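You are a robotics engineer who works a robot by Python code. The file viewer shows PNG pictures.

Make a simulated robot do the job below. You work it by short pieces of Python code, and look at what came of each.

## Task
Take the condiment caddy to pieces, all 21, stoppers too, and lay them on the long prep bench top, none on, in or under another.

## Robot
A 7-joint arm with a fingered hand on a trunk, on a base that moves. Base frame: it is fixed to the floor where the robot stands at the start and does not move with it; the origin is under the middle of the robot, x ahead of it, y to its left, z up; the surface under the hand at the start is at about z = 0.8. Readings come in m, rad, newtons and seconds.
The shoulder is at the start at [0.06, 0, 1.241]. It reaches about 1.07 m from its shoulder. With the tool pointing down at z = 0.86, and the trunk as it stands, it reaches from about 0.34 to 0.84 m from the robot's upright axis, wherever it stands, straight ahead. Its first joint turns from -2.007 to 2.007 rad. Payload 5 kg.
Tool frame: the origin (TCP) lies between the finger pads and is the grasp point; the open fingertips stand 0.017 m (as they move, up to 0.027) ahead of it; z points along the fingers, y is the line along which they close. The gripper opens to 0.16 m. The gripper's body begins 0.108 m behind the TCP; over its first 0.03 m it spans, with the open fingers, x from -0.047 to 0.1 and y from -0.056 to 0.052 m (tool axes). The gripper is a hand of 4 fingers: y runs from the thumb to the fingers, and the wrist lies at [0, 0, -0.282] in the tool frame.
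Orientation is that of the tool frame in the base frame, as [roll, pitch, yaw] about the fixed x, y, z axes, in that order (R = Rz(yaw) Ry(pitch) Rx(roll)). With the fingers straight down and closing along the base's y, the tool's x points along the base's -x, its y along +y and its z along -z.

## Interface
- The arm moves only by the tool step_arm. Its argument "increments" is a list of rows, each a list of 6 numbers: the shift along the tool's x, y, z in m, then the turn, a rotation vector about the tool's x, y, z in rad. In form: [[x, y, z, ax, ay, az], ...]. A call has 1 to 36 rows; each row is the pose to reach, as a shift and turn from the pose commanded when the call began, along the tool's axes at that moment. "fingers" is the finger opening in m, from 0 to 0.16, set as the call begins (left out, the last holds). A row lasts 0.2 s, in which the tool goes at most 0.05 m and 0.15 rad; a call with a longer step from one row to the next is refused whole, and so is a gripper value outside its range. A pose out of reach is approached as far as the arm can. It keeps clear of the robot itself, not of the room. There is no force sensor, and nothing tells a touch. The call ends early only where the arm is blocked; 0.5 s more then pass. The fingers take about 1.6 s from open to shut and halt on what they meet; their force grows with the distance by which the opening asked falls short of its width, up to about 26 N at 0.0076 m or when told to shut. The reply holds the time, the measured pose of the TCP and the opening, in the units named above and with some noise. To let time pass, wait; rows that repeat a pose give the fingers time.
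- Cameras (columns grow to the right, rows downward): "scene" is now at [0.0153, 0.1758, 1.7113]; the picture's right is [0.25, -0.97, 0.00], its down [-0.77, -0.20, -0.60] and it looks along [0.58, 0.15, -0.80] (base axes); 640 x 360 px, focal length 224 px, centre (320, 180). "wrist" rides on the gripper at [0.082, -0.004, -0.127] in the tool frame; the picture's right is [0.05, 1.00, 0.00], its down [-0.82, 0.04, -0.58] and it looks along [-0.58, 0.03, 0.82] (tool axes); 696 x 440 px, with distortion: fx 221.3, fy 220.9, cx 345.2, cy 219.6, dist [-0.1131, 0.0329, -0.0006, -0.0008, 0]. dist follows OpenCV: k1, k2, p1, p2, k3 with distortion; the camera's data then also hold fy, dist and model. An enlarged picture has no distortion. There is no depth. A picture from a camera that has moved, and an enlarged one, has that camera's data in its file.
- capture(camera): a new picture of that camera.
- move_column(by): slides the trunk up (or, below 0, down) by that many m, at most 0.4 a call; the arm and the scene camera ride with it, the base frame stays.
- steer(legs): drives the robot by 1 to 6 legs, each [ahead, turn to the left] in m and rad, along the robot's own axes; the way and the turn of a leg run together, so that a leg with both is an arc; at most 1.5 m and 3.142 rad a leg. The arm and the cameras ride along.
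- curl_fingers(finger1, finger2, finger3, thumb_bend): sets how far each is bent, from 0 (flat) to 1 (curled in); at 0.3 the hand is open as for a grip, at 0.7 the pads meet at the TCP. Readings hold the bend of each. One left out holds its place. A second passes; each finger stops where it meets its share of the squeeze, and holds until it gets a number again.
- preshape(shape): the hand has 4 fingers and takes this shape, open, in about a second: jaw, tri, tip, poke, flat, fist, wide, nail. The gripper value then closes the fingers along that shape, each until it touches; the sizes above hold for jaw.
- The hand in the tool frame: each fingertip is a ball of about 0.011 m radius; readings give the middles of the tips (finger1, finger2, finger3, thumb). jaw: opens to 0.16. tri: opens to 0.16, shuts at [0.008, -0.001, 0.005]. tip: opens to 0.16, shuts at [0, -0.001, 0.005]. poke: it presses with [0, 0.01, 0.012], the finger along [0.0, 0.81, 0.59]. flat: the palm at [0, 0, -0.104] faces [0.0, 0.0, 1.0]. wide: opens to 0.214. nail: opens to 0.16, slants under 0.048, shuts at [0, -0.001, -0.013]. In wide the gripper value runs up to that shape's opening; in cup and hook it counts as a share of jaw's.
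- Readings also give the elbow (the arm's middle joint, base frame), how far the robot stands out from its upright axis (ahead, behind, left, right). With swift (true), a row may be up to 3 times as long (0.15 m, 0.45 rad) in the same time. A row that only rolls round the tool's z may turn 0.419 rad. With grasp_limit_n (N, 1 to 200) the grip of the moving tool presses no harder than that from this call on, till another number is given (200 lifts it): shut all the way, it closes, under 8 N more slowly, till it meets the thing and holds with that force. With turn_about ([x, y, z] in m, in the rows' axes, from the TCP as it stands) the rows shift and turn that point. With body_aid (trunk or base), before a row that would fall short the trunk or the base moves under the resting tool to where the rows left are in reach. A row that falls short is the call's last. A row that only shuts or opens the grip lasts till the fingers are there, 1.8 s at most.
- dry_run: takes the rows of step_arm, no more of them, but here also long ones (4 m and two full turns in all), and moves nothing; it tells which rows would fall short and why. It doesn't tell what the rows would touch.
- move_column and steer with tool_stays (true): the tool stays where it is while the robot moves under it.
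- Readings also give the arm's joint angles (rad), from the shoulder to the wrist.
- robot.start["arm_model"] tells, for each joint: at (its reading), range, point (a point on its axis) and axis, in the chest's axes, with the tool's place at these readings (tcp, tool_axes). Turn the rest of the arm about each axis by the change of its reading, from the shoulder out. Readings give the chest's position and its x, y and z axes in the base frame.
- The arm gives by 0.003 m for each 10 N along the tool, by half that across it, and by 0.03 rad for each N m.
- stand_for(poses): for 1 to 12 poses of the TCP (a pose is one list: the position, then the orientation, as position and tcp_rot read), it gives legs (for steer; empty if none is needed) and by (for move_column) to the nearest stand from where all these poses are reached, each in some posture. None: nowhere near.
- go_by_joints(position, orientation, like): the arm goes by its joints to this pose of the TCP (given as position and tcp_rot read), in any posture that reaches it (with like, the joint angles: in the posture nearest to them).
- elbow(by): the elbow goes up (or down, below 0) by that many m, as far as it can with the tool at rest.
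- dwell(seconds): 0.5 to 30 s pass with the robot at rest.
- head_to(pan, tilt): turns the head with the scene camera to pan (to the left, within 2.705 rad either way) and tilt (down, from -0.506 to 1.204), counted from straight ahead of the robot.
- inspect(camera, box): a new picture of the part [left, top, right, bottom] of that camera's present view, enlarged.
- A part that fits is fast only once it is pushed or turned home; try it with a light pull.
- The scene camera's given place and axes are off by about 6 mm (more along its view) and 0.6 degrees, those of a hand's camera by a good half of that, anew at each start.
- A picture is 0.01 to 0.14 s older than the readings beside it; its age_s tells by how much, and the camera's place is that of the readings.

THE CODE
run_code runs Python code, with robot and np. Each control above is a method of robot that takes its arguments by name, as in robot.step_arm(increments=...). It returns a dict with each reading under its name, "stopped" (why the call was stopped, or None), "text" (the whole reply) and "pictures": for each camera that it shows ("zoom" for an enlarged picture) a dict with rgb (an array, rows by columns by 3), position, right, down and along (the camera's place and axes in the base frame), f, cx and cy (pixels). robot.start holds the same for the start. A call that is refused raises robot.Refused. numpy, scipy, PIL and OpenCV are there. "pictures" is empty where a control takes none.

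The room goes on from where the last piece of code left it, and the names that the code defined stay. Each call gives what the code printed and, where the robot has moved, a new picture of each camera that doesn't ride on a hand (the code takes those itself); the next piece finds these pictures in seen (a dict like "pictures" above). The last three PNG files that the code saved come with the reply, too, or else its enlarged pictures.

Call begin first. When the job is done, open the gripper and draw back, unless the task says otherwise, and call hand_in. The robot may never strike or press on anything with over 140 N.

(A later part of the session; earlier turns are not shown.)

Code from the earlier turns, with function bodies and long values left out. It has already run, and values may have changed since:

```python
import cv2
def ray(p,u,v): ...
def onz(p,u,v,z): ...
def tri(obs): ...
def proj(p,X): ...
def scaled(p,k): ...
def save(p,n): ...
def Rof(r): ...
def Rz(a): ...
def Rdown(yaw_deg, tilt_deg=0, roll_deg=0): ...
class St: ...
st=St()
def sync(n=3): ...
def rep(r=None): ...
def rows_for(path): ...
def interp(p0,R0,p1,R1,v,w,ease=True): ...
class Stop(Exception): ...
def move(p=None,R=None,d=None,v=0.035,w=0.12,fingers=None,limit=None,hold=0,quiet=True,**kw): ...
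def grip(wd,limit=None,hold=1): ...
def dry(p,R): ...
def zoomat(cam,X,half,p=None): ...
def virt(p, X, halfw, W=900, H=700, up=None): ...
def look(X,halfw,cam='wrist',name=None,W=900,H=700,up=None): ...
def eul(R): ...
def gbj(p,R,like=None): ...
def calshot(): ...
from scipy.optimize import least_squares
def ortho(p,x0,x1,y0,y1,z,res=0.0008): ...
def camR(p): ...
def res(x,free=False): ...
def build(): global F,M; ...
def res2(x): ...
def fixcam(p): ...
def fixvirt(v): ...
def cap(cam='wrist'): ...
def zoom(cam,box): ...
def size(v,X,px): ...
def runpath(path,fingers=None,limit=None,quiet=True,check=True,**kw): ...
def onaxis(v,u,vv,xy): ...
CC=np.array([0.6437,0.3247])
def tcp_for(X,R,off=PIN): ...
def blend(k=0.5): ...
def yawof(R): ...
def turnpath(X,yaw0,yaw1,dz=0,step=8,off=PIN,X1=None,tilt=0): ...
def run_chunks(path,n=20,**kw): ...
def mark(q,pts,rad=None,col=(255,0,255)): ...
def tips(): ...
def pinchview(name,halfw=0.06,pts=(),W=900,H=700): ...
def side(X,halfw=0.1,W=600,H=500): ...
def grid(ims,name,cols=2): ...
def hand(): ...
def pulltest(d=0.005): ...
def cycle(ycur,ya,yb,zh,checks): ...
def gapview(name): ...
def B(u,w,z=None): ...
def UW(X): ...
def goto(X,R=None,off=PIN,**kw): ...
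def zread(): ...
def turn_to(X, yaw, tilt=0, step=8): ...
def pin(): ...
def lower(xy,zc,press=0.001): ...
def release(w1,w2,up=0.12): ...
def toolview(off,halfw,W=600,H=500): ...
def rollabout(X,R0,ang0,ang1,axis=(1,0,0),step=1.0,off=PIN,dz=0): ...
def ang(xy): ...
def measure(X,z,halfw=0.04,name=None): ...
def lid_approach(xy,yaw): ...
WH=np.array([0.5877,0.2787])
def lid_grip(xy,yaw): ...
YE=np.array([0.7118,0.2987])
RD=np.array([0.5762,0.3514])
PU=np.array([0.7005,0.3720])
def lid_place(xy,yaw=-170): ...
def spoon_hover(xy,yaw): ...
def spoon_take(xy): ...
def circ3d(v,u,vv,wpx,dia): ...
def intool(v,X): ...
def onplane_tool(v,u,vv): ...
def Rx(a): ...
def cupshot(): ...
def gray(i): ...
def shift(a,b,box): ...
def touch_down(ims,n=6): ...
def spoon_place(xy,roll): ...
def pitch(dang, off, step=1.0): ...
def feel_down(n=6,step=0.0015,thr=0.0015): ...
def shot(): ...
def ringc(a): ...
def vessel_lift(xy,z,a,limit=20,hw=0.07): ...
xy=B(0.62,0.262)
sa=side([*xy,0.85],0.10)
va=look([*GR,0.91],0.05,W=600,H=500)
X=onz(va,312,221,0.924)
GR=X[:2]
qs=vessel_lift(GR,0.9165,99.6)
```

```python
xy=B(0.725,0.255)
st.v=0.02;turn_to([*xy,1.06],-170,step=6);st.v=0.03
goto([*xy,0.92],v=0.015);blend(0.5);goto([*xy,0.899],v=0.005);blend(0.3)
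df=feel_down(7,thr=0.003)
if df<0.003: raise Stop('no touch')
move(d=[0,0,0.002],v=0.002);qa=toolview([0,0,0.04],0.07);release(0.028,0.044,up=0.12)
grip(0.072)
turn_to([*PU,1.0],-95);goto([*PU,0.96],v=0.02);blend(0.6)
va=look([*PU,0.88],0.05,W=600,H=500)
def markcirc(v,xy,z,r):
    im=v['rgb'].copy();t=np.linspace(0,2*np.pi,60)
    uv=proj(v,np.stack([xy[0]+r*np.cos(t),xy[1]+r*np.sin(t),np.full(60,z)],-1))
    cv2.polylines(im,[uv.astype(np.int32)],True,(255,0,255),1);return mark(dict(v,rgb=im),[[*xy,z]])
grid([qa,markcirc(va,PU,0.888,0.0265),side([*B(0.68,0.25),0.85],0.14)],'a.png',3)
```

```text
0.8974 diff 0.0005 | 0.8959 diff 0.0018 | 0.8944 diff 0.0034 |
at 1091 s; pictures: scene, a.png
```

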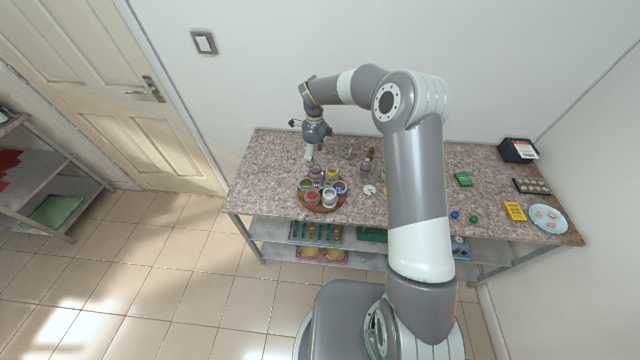

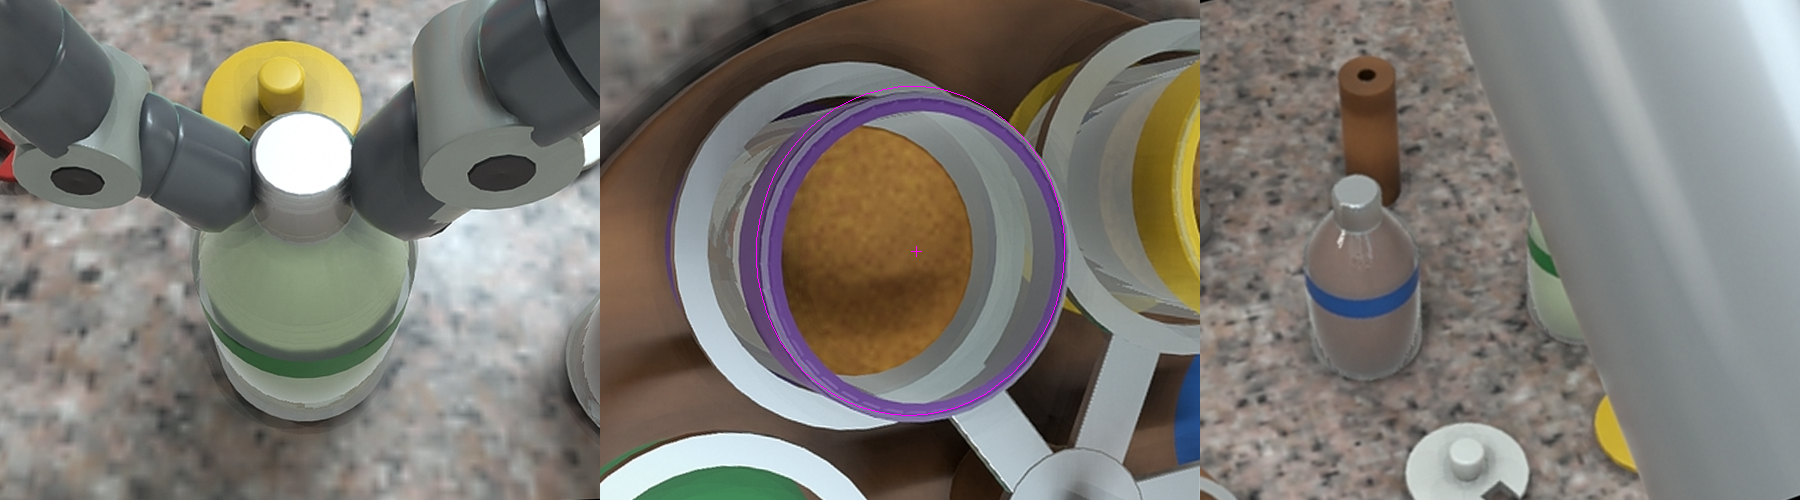

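```python
PU=PU+[-0.001,-0.0003]
qs=vessel_lift(PU,0.879,39.6,limit=18,hw=0.08)
grid(qs,'a.png',3)
```

```text
shape fingers w 0.1455 bend [0.04, 0.59, 0.07, 0.58] tips [[0.0301, 0.1204, -0.0114], [0.0008, 0.033, 0.0055], [-0.0301, 0.118, -0.0088], [-0.0004, -0.0358, 0.0037]]
centre by [ 0.0006 -0.0003]
shape fingers w 0.1441 bend [0.05, 0.59, 0.06, 0.58] tips [[0.0301, 0.1189, -0.0102], [0.0008, 0.033, 0.0055], [-0.0301, 0.118, -0.0088], [-0.0004, -0.0358, 0.0037]]
at 1102 s; pictures: scene, a.png
```

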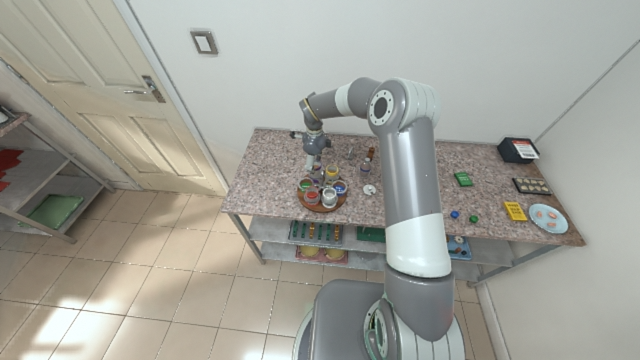

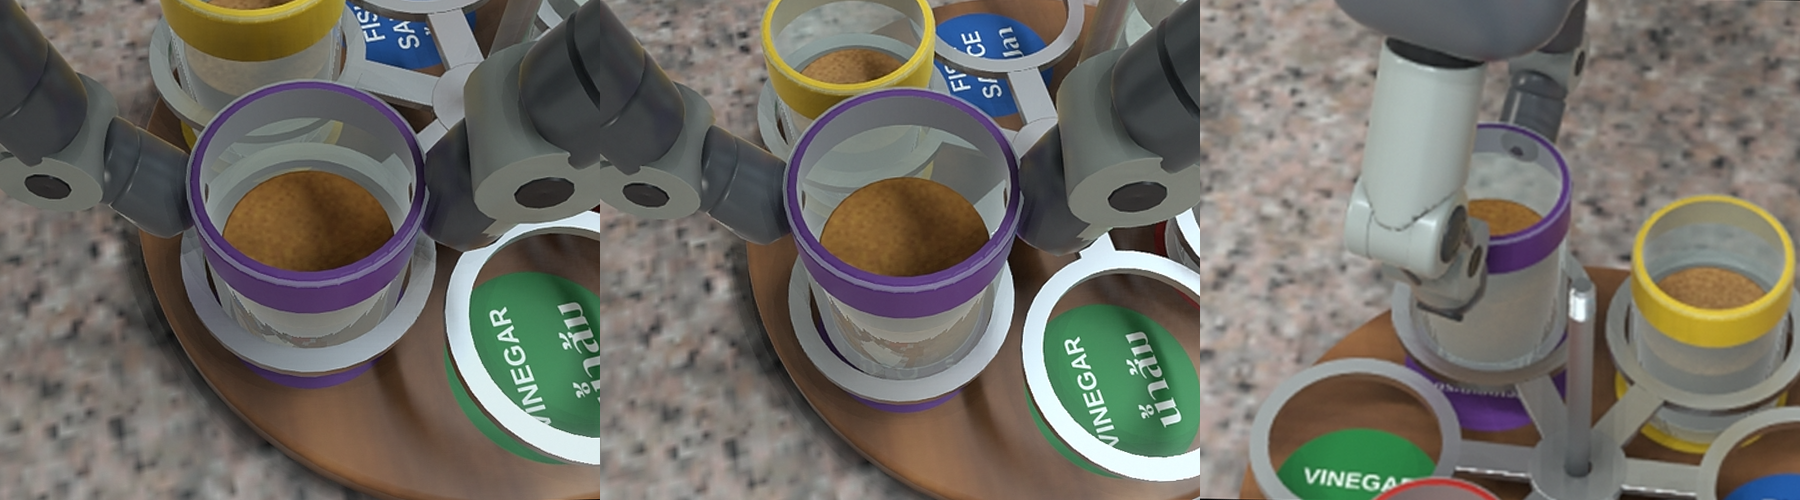

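```python
def pot_place(xy,yaw=-215):
    move(d=[0,0,0.015],v=0.005);goto([*pin()[:2],1.025],v=0.015,hold=1)
    st.v=0.02;turn_to([*xy,1.025],yaw,step=6);st.v=0.03
    goto([*xy,0.882],v=0.015);blend(0.5);goto([*xy,0.8615],v=0.005);blend(0.3)
    df=feel_down(8,thr=0.003)
    if df<0.003: raise Stop('no touch')
    move(d=[0,0,0.002],v=0.002);qa=toolview([0,0,0.03],0.08);release(0.058,0.072,up=0.15)
    return [qa,look([*xy,0.84],0.08,W=600,H=500)]
def pot_hover(xy,yaw):
    turn_to([*xy,1.01],yaw);goto([*xy,0.96],v=0.02);blend(0.6)
    return look([*xy,0.88],0.05,W=600,H=500)
qs=pot_place(B(0.635,0.068))
va=pot_hover(YE,-140)
grid(qs+[markcirc(va,YE,0.888,0.0265)],'a.png',3)
```

```text
0.86 diff 0.0017 | 0.8585 diff 0.0025 | 0.857 diff 0.0035 |
at 1130 s; pictures: scene, a.png
```

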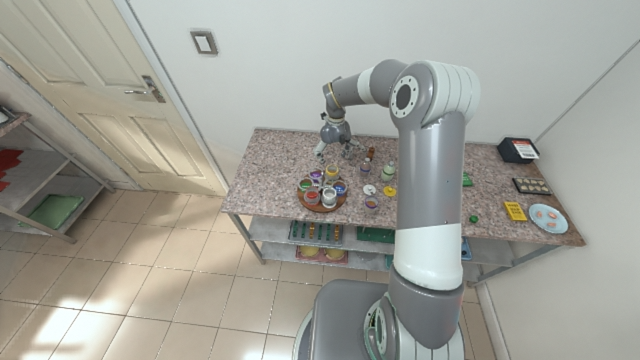

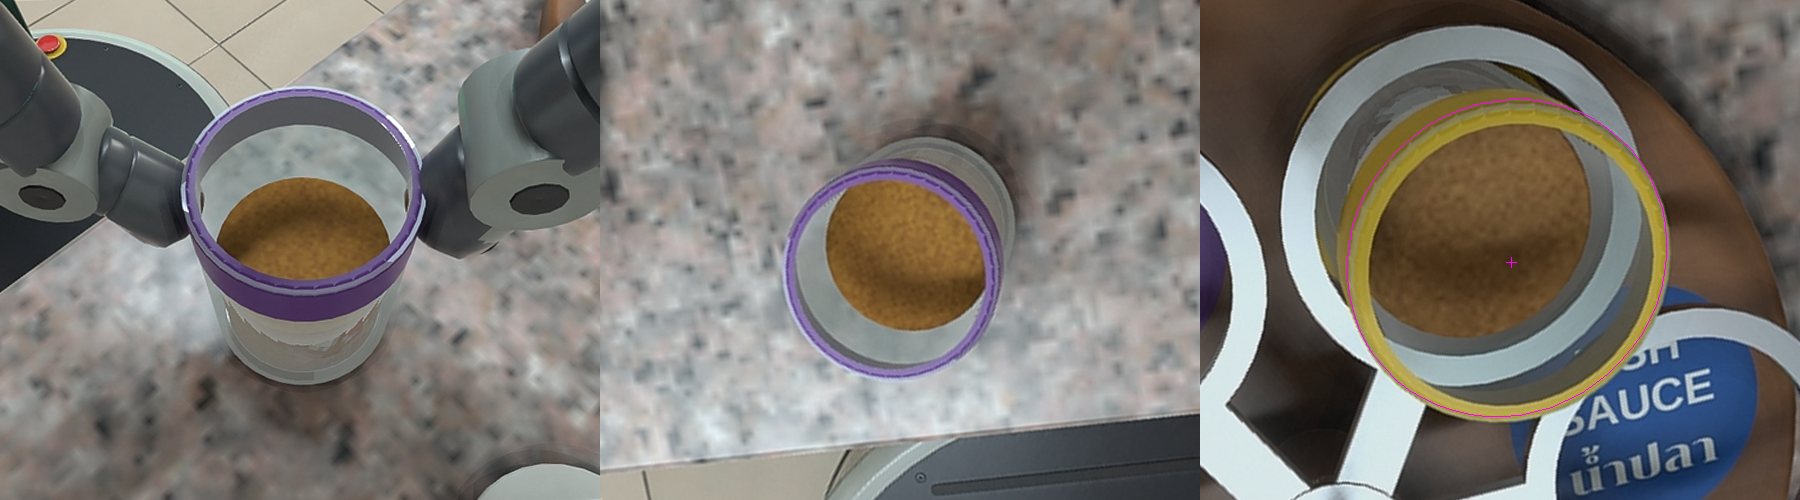

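```python
YE=YE+[-0.001,-0.0002]
turn_to([*YE,0.96],-65);blend(0.4)
qs=vessel_lift(YE,0.879,-20.4,limit=18,hw=0.08)
grid(qs,'a.png',3)
```

```text
shape fingers w 0.1401 bend [0.09, 0.59, 0.03, 0.58] tips [[0.0296, 0.1159, -0.0067], [-0.0001, 0.0332, 0.0061], [-0.0299, 0.1216, -0.0117], [-0.0008, -0.0349, 0.0041]]
centre by [0.0015 0.0007]
shape fingers w 0.1421 bend [0.07, 0.59, 0.02, 0.58] tips [[0.0298, 0.1179, -0.009], [-0.0001, 0.0332, 0.0061], [-0.0302, 0.1243, -0.0135], [-0.0008, -0.0349, 0.0041]]
at 1144 s; pictures: scene, a.png
```

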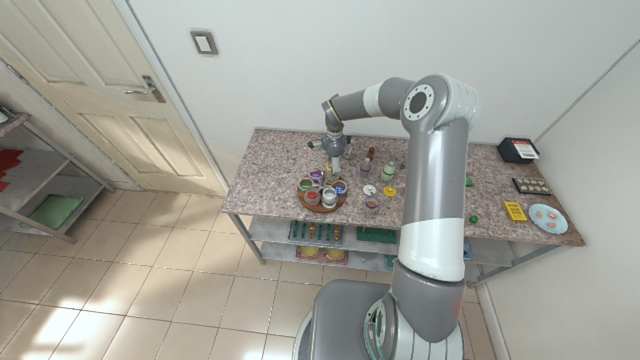

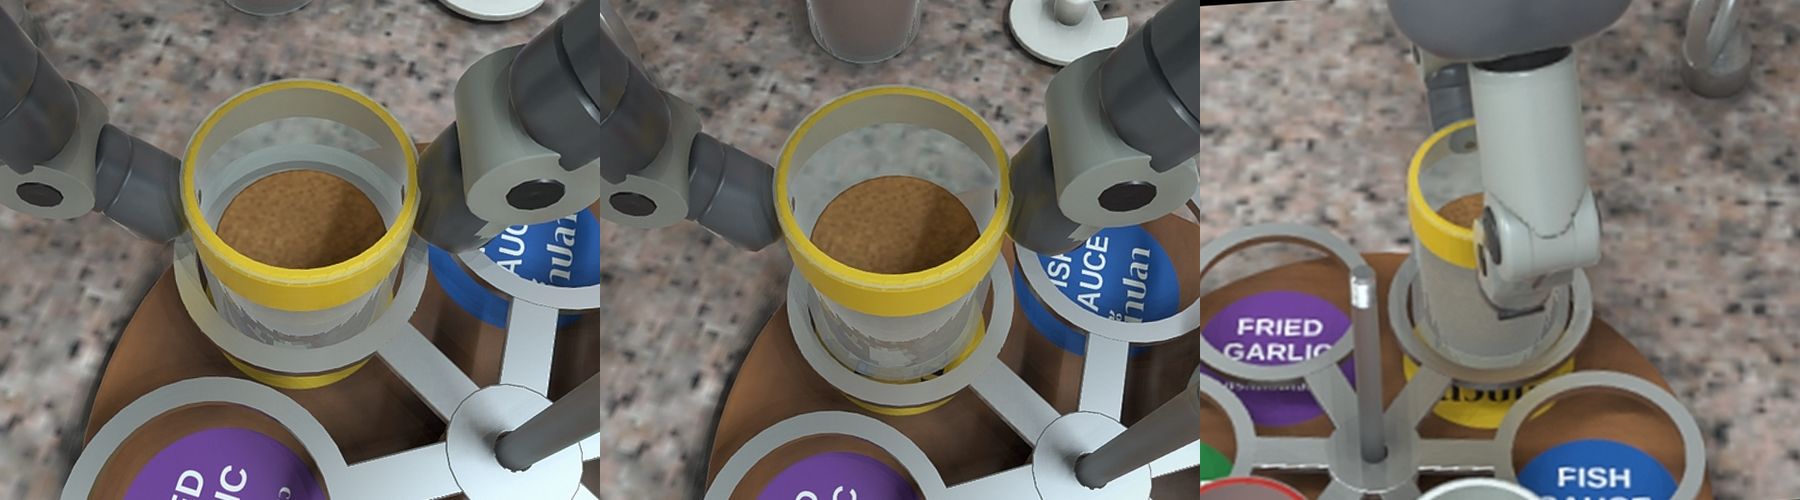

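```python
qs=pot_place(B(0.725,0.068))
va=pot_hover(WH,85)
grid(qs+[markcirc(va,WH,0.888,0.0265)],'a.png',3);print(st.r['joint angles'])
```

```text
0.8596 diff 0.0008 | 0.8581 diff 0.0027 | 0.8566 diff 0.004 | 
[0.464, 0.705, 1.045, 1.946, -1.065, 1.117, -2.218]
at 1180 s; pictures: scene, a.png
```

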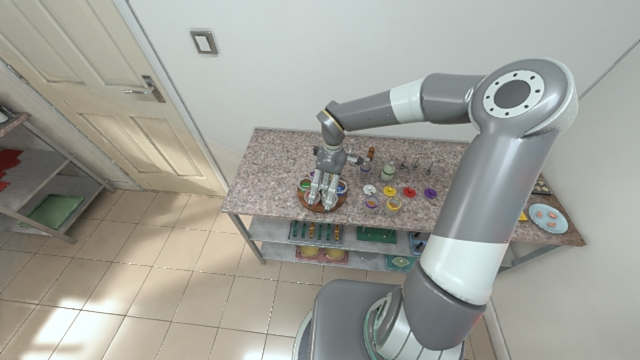

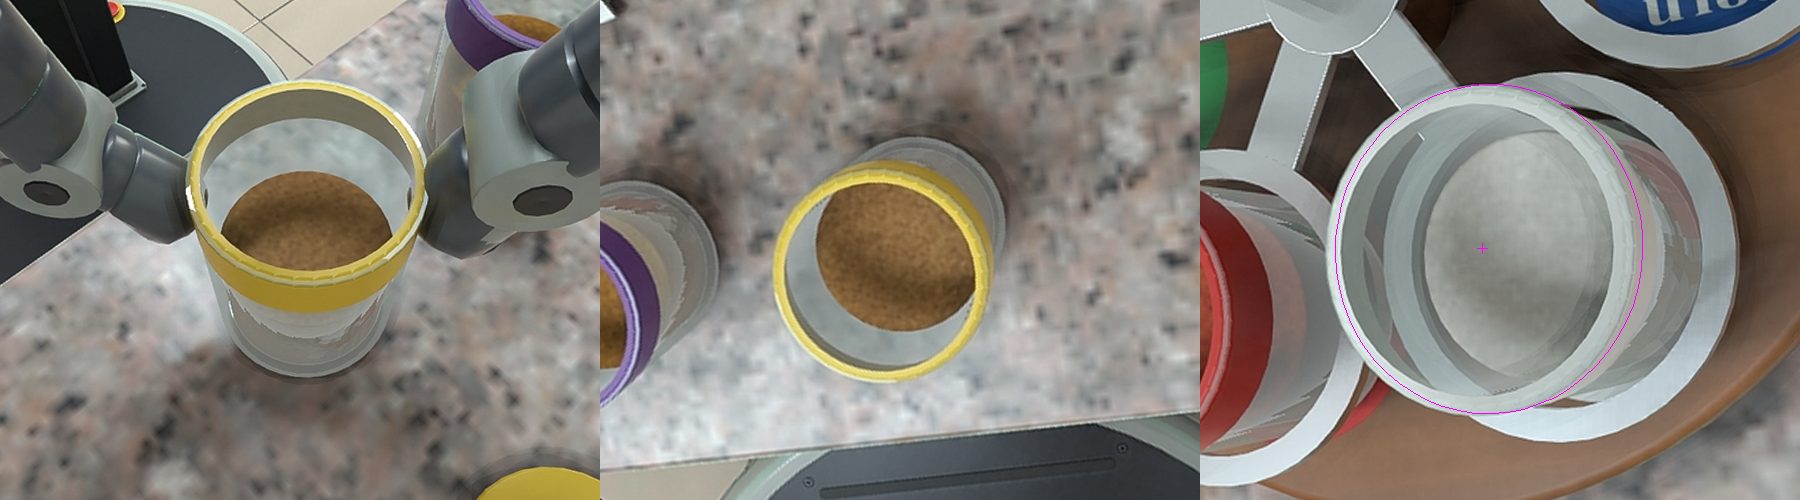

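```python
WH=WH+[-0.0002,0.0013]
qs=vessel_lift(WH,0.879,-140.4,limit=18,hw=0.08)
grid(qs,'a.png',3)
```

```text
shape fingers w 0.1456 bend [0.05, 0.59, 0.04, 0.58] tips [[0.0301, 0.1216, -0.0119], [-0.0003, 0.0331, 0.0062], [-0.0299, 0.1221, -0.0128], [-0.0005, -0.0359, 0.0039]]
centre by [-0.0002 -0.002 ]
shape fingers w 0.1467 bend [0.05, 0.59, 0.02, 0.58] tips [[0.0301, 0.1216, -0.0119], [-0.0003, 0.0331, 0.0062], [-0.0299, 0.1237, -0.0151], [-0.0005, -0.0359, 0.0039]]
at 1190 s; pictures: scene, a.png
```

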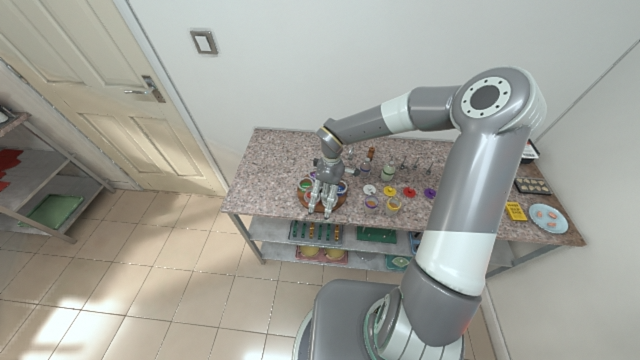

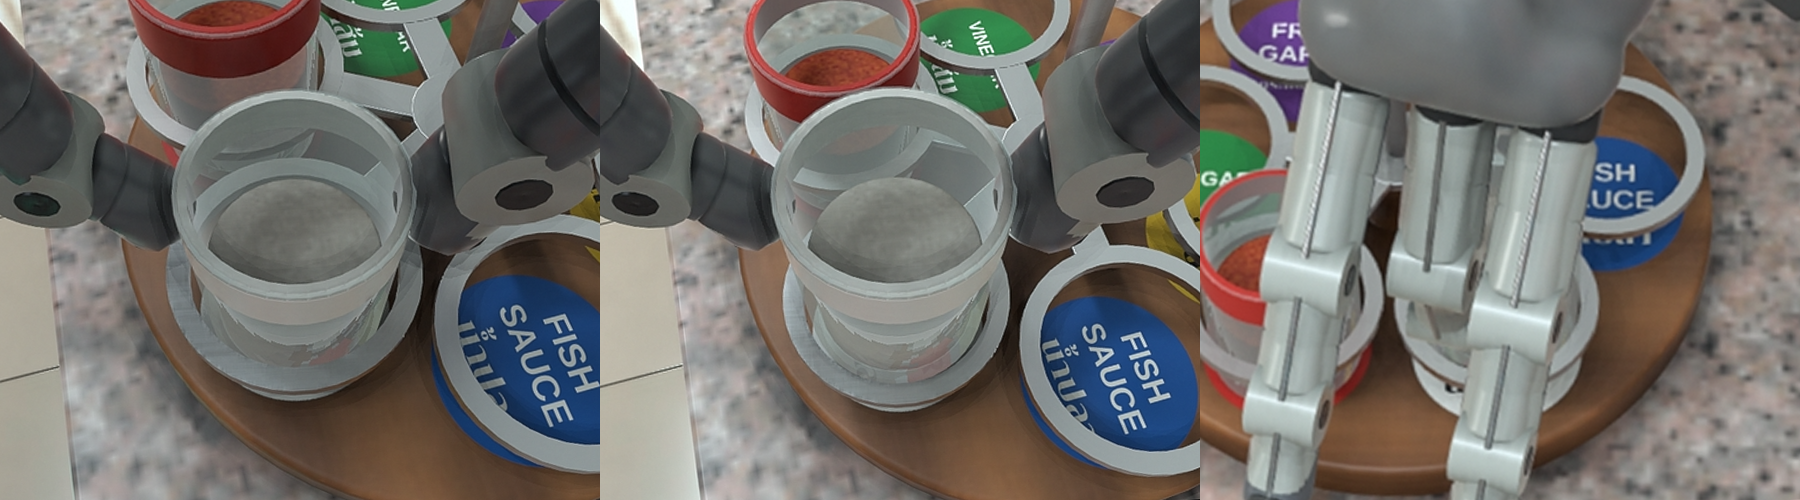

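```python
qs=pot_place(B(0.815,0.068))
va=pot_hover(RD,23)
grid(qs+[markcirc(va,RD,0.888,0.0265)],'a.png',3);print(st.r['joint angles'])
```

```text
0.8593 diff -0.0006 | 0.8578 diff 0.0019 | 0.8563 diff 0.003 | 
[0.208, 0.703, 0.915, 1.834, -0.977, 1.115, -1.087]
at 1229 s; pictures: scene, a.png
```

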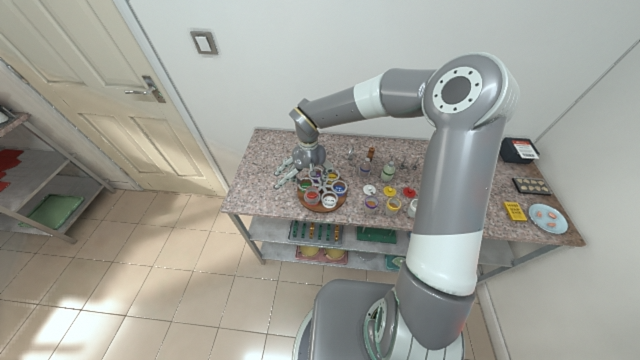

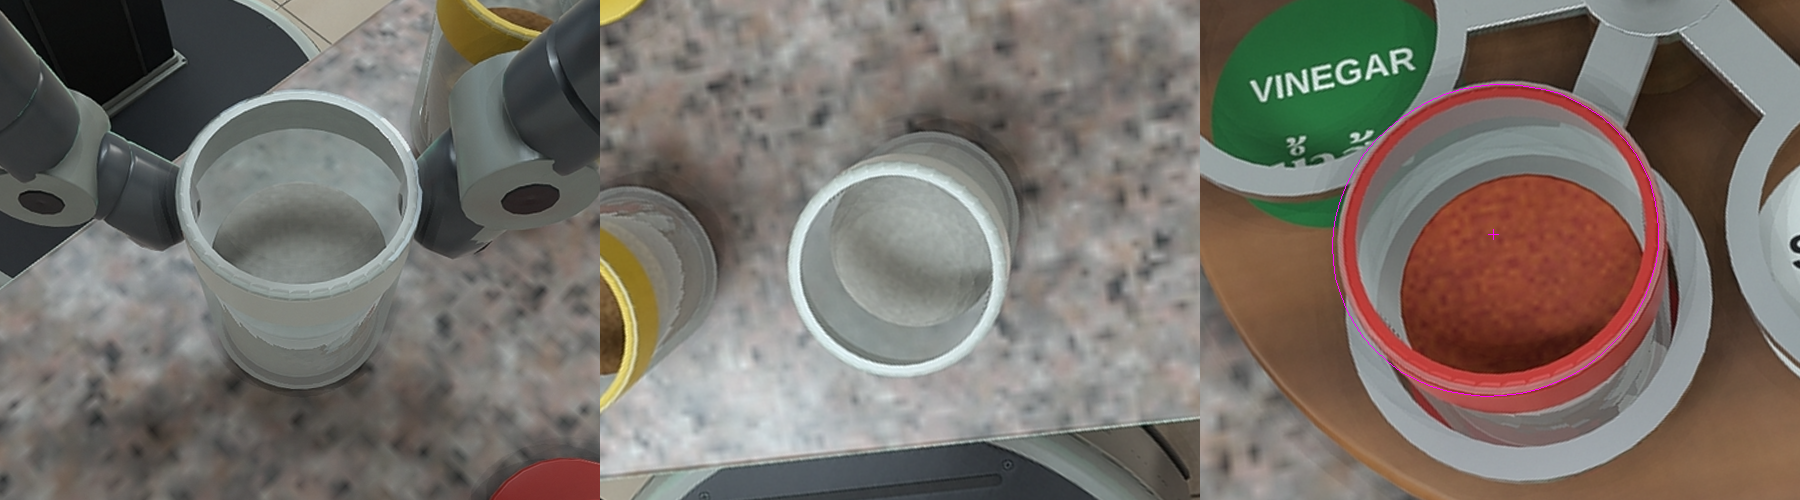

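```python
RD=RD+[0.0002,-0.0007]
qs=vessel_lift(RD,0.879,159.6,limit=18,hw=0.08)
grid(qs,'a.png',3)
```

```text
shape fingers w 0.1474 bend [0.04, 0.59, 0.07, 0.58] tips [[0.0304, 0.1217, -0.013], [0.0001, 0.0332, 0.0057], [-0.0302, 0.1188, -0.0103], [0.0, -0.0366, 0.0039]]
centre by [-0.0013 -0.0005]
shape fingers w 0.1496 bend [0.01, 0.59, 0.06, 0.58] tips [[0.0297, 0.1245, -0.0139], [0.0001, 0.0332, 0.0057], [-0.0301, 0.12, -0.0116], [0.0, -0.0366, 0.0039]]
at 1240 s; pictures: scene, a.png
```

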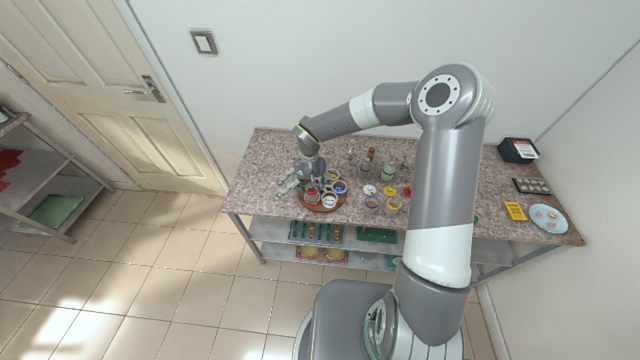

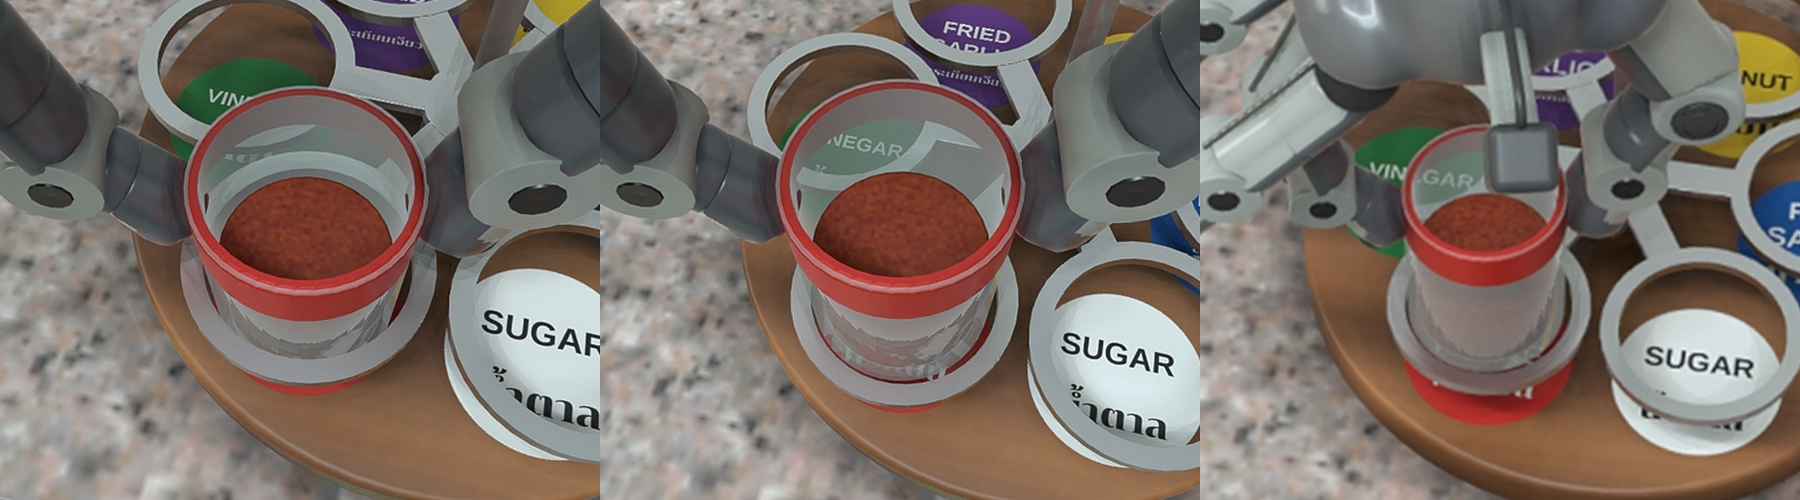

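```python
qs=pot_place(B(0.905,0.068))
grid(qs,'a.png',2)
grip(0.16)
turn_to([*CC+[0.04,0.008],1.05],10);blend(0.5)
V14=look([*CC,0.848],0.13,name='b.png')
turn_to([*CC+[-0.04,-0.12],1.02],60);
turn_to([0.545,0.175,0.93],58,28);blend(0.5)
V15=look([*CC,0.86],0.13,name='c.png')
print(UW(pin()),st.r['fingertips'],[np.round(t,3) for t in tips()])
```

```text
0.8601 diff -0.0009 | 0.8586 diff 0.0017 | 0.8571 diff 0.0028 | 0.8556 diff 0.0031 | 
[0.5589 0.0201] [[0.0301, 0.124, -0.0148], [0.0001, 0.0899, 0.0063], [-0.0301, 0.1248, -0.0154], [0.0002, -0.0933, 0.0033]] [array([0.419, 0.212, 0.935]), array([0.468, 0.224, 0.931]), array([0.447, 0.257, 0.964]), array([0.622, 0.126, 0.934])]
at 1283 s; pictures: scene, a.png, b.png, c.png
```

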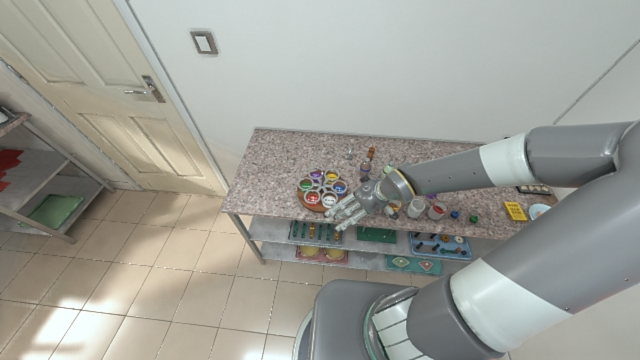

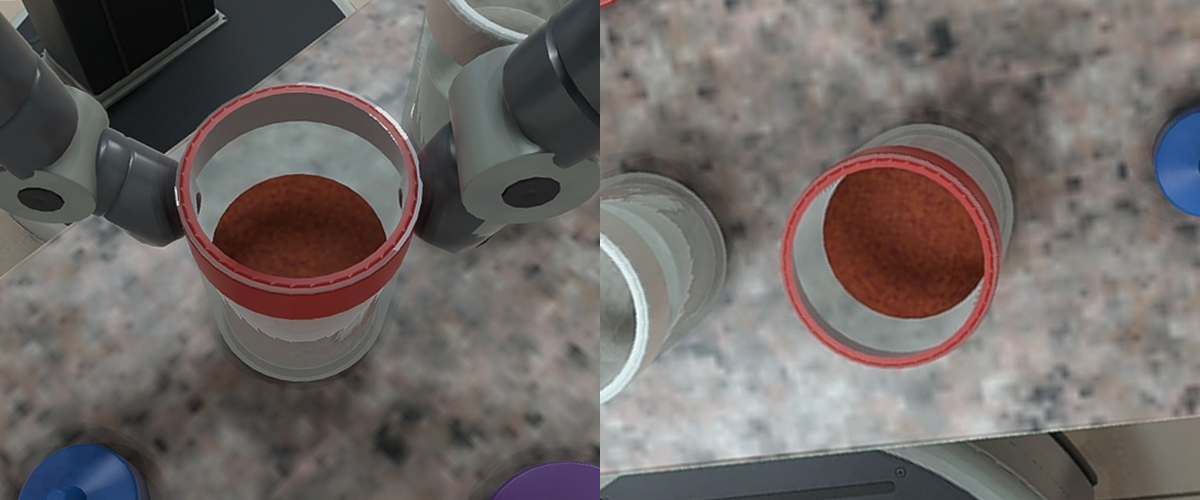

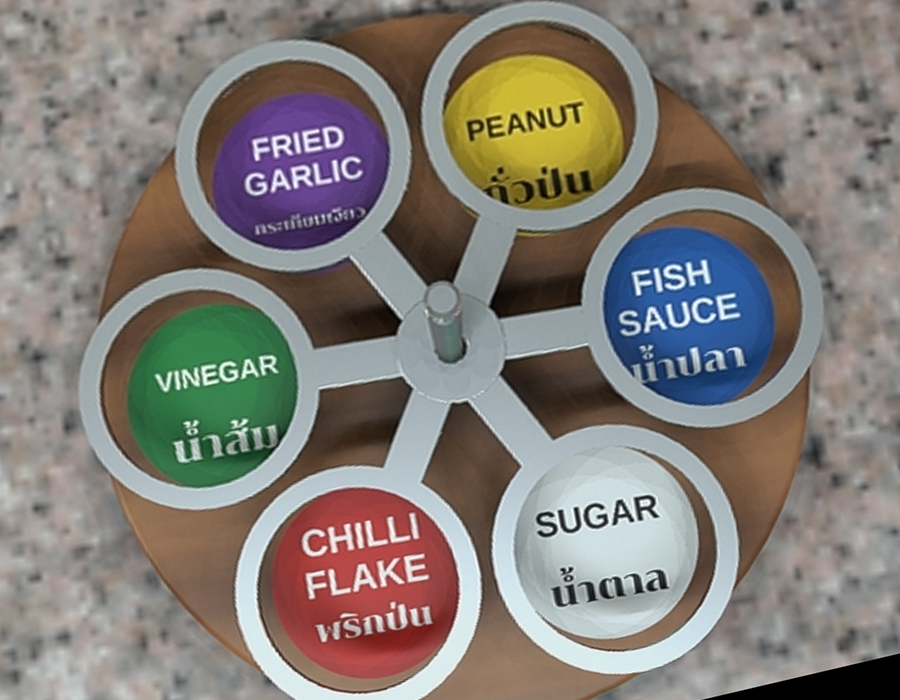

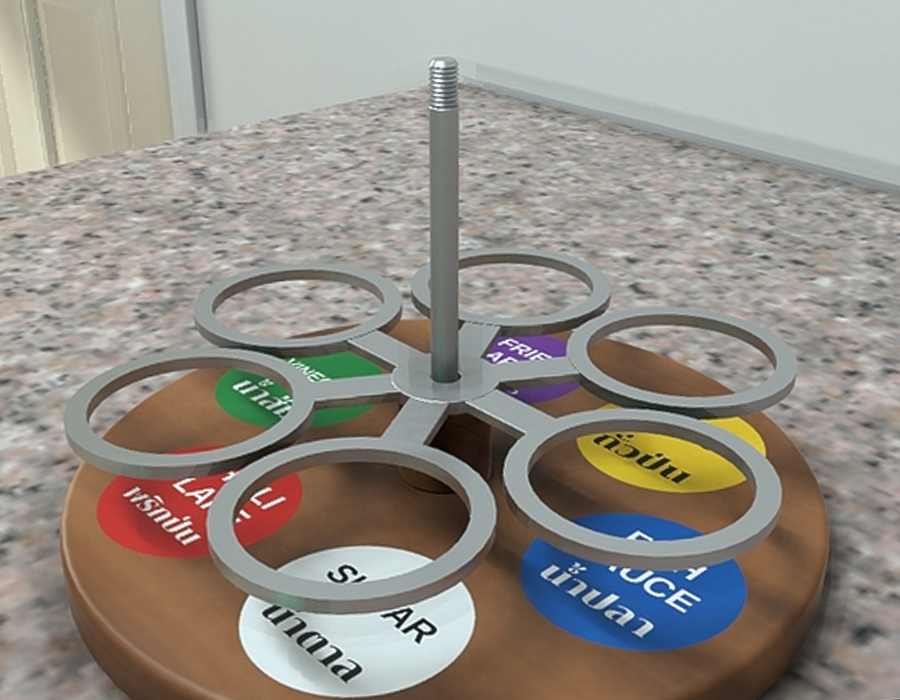

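```python
print('rod top',tri([(V14,442,298),(V15,443,63)]))
print('hub',tri([(V14,451,348),(V15,445,375)]))
def fitcirc(pts_views,x0):
    def f(x):
        out=[]
        for v,pts in pts_views:
            for u,vv in pts: out.append(np.linalg.norm(onz(v,u,vv,x[2])[:2]-x[:2])-x[3])
        return np.array(out)*1000
    s=least_squares(f,x0,x_scale=0.001);return s.x,np.round(np.std(s.fun),2)
print('white ring outer',fitcirc([(V14,[(493,549),(738,549),(615,425),(615,674)]),(V15,[(207,517),(496,510),(352,436),(350,601)])],[0.587,0.278,0.85,0.034]))
print('blue ring outer',fitcirc([(V14,[(582,308),(823,308),(703,188),(703,427)]),(V15,[(503,472),(781,487),(630,408),(655,557)])],[0.656,0.252,0.85,0.034]))
print('blue ring inner',fitcirc([(V14,[(603,308),(801,308),(703,209),(703,406)]),(V15,[(528,472),(755,487),(630,420),(655,541)])],[0.656,0.252,0.85,0.028]))
print('green ring outer',fitcirc([(V14,[(79,388),(320,388),(199,268),(199,509)]),(V15,[(194,307),(401,297),(305,261),(292,345)])],[0.632,0.397,0.85,0.034]))
print('thick',size(V15,[0.57,0.25,0.85],13)/np.cos(np.radians(38)))
turn_to([*CC+[-0.04,-0.12],1.02],60,0)
turn_to([*CC,1.02],9.6);grip(0.11,hold=3);hand()
grip(0.085,hold=3);hand();grip(0.11,hold=3)
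```

```text
rod top (array([0.6434, 0.3256, 0.9425]), [0.0011, 0.0011])
hub (array([0.6431, 0.3248, 0.8521]), [0.0009, 0.0009])
white ring outer (array([0.5867, 0.2787, 0.8517, 0.0345]), np.float64(0.66))
blue ring outer (array([0.655 , 0.253 , 0.8514, 0.0345]), np.float64(0.72))
blue ring inner (array([0.655 , 0.253 , 0.8512, 0.0283]), np.float64(0.67))
green ring outer (array([0.6318, 0.3965, 0.8525, 0.0344]), np.float64(0.73))
thick 0.003541672600661276
shape tip w 0.1102 bend [0.01, 0.43, 0.04, 0.43] tips [[0.0295, 0.1238, -0.0142], [-0.0004, 0.0646, 0.0067], [-0.0305, 0.1209, -0.0118], [-0.0004, -0.0667, 0.0037]]
shape tip w 0.0857 bend [0.01, 0.49, 0.01, 0.48] tips [[0.0298, 0.124, -0.014], [-0.0001, 0.0521, 0.0078], [-0.03, 0.1256, -0.0151], [0.0001, -0.0562, 0.0037]]
at 1292 s; pictures: scene
```

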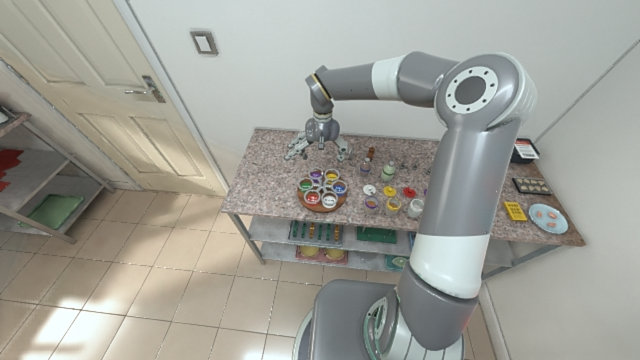

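```python
CC=np.array([0.6434,0.3248]);OFF=np.array([0,-0.0015,0.0054])
R=Rdown(9.2)@Rx(-1.5);st.yaw=9.2
goto([*CC,0.90],R,off=OFF,v=0.02);blend(0.6)
goto([*CC,0.865],R,off=OFF,v=0.01);blend(0.4)
goto([*CC,0.853],R,off=OFF,v=0.004);st.r=robot.dwell(seconds=0.5);rep()
qa=toolview([0,0,0.0],0.10,W=900,H=500)
grip(0.0,limit=20,hold=4);hand();st.r=robot.curl_fingers(finger1=0,finger3=0);hand();rep()
qb=toolview([0,0,0.0],0.10,W=900,H=500)
grid([qa,qb],'a.png',1);save(look([*CC,0.86],0.13,cam='scene'),'b.png')
```

```text
t=1299 pos [0.6448 0.3272 0.8583] err mm [ 1.6  1.1 -0.1] rot err deg [-0.1  0.  -0.1] w 0.108 stopped None
shape tip w 0.0736 bend [0.19, 0.54, 0.21, 0.5] tips [[0.0305, 0.103, 0.0005], [0.001, 0.0439, 0.0055], [-0.0298, 0.1008, 0.0025], [-0.0006, -0.0534, 0.0033]]
shape fingers w 0.1546 bend [0.11, 0.54, 0.03, 0.5] tips [[0.0298, 0.1125, -0.0048], [0.001, 0.0439, 0.0055], [-0.0291, 0.1232, -0.0137], [-0.0006, -0.0534, 0.0033]]
t=1303 pos [0.6442 0.3265 0.8611] err mm [1.  0.4 2.7] rot err deg [ 0.   0.  -0.1] w 0.1546 stopped None
at 1303 s; pictures: scene, a.png, b.png
```

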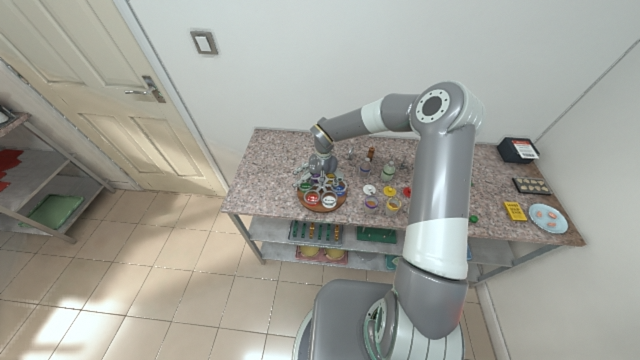

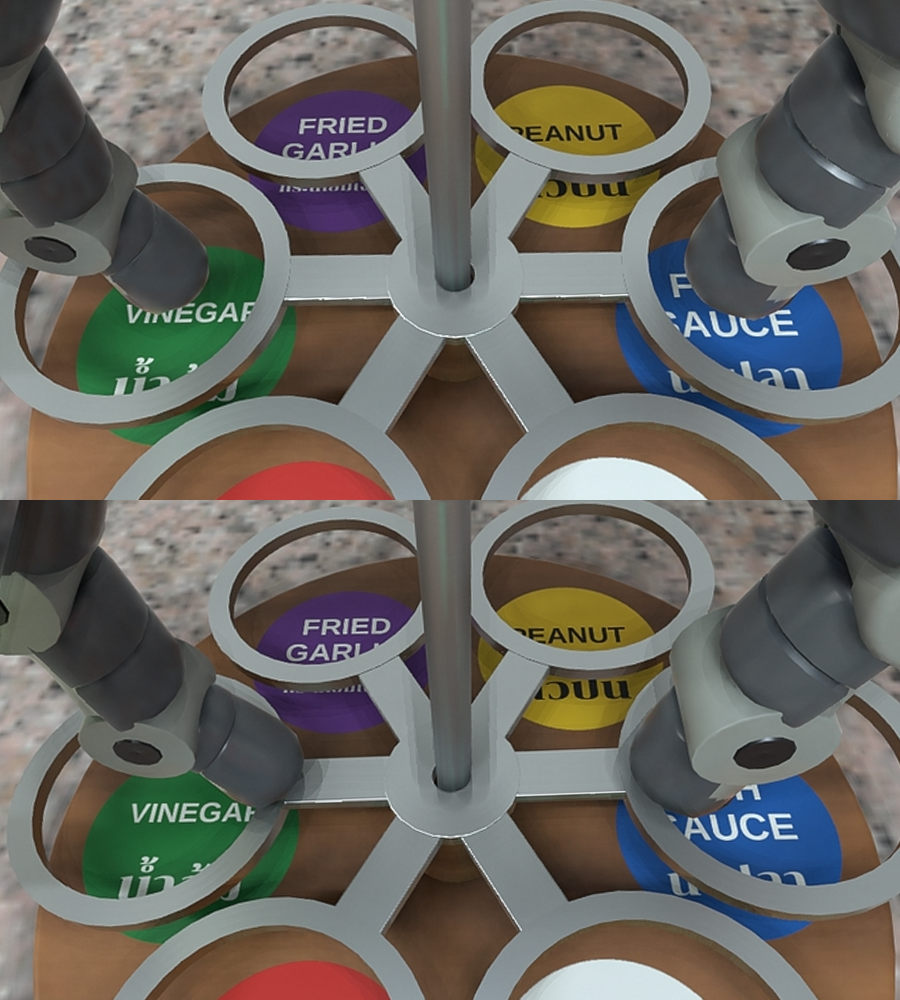

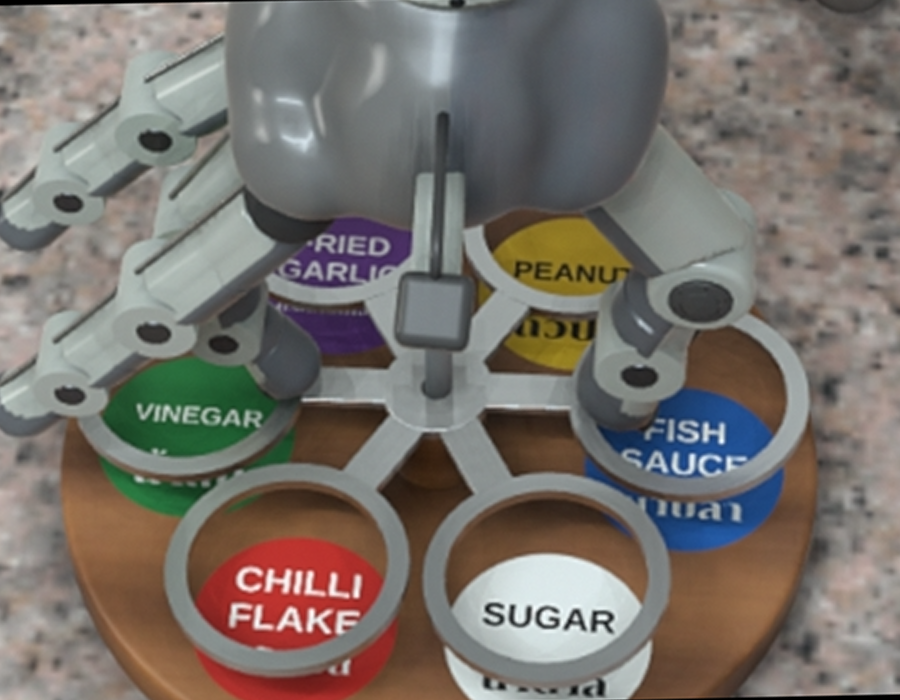

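```python
grip(0.104,limit=200,hold=4)
goto([*CC,0.849],R,off=OFF,v=0.002);st.r=robot.dwell(seconds=0.5);rep()
qa=toolview([0,0,0.0],0.10,W=900,H=500)
grip(0.0,limit=12,hold=5);hand();st.r=robot.curl_fingers(finger1=0,finger3=0);hand();rep()
qb=toolview([0,0,0.0],0.10,W=900,H=500)
grid([qa,qb],'a.png',1);save(look([*CC,0.86],0.13,cam='scene'),'b.png')
```

```text
t=1306 pos [0.6434 0.3277 0.855 ] err mm [0.2 1.6 0.6] rot err deg [-0.2 -0.1 -0.2] w 0.105 stopped None
shape tip w 0.0819 bend [0.21, 0.51, 0.16, 0.48] tips [[0.031, 0.1023, 0.0026], [0.0001, 0.0488, 0.0062], [-0.0297, 0.1082, -0.0006], [-0.0004, -0.056, 0.0043]]
shape fingers w 0.1607 bend [0.09, 0.51, 0.11, 0.48] tips [[0.0297, 0.1161, -0.0076], [0.0001, 0.0488, 0.0062], [-0.0298, 0.1126, -0.005], [-0.0004, -0.056, 0.0043]]
t=1310 pos [0.6434 0.3277 0.8551] err mm [0.2 1.6 0.7] rot err deg [-0.2 -0.1 -0.2] w 0.1607 stopped None
at 1310 s; pictures: scene, a.png, b.png
```

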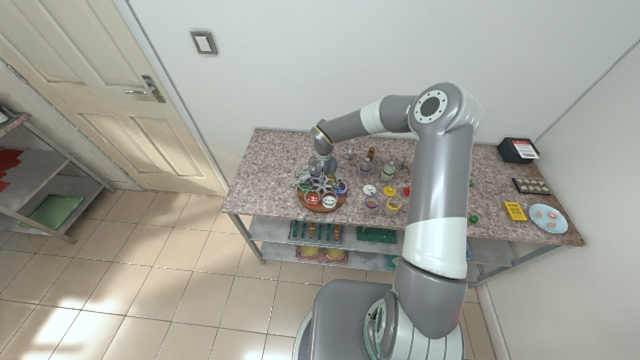

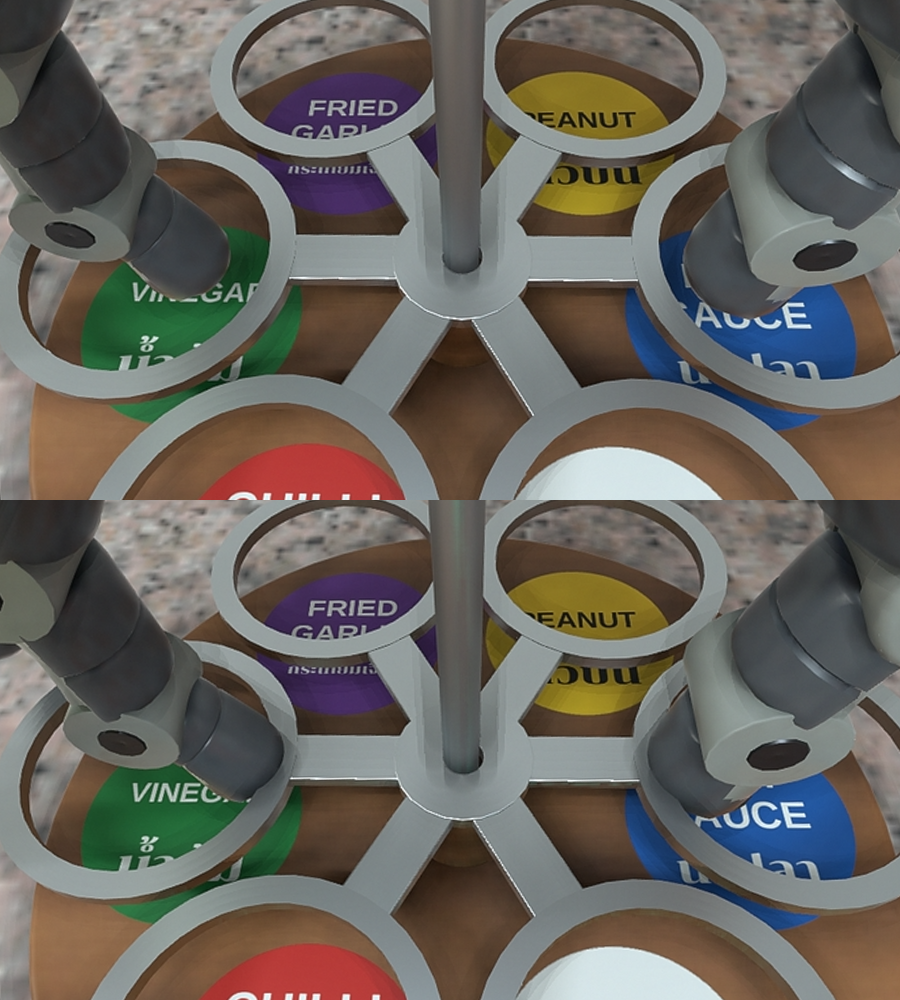

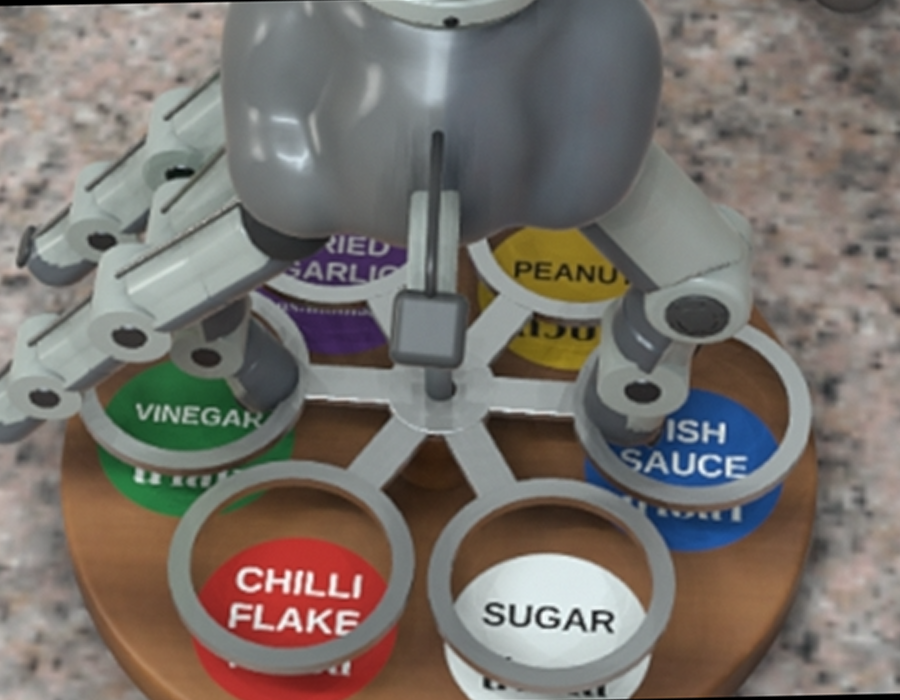

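```python
move(d=[0,0.0005,0.012],v=0.002,hold=2,quiet=False);hand()
qa=toolview([0,0,0.0],0.10,W=900,H=500);st.r=robot.dwell(seconds=2);hand()
qb=toolview([0,0,0.0],0.10,W=900,H=500)
grid([qa,qb],'a.png',1);save(look([*CC,0.86],0.13,cam='scene'),'b.png')
```

```text
t=1313 pos [0.6439 0.3277 0.865 ] err mm [ 0.7  1.1 -1.4] rot err deg [-0.2 -0.1 -0.2] w 0.1632 stopped None
shape fingers w 0.1632 bend [0.07, 0.51, 0.11, 0.48] tips [[0.0298, 0.119, -0.0094], [0.0001, 0.0488, 0.0062], [-0.0298, 0.1126, -0.005], [0.0002, -0.0569, 0.0048]]
shape fingers w 0.1632 bend [0.07, 0.51, 0.11, 0.48] tips [[0.0298, 0.119, -0.0094], [0.0001, 0.0488, 0.0062], [-0.0298, 0.1126, -0.005], [0.0002, -0.0569, 0.0048]]
at 1316 s; pictures: scene, a.png, b.png
```

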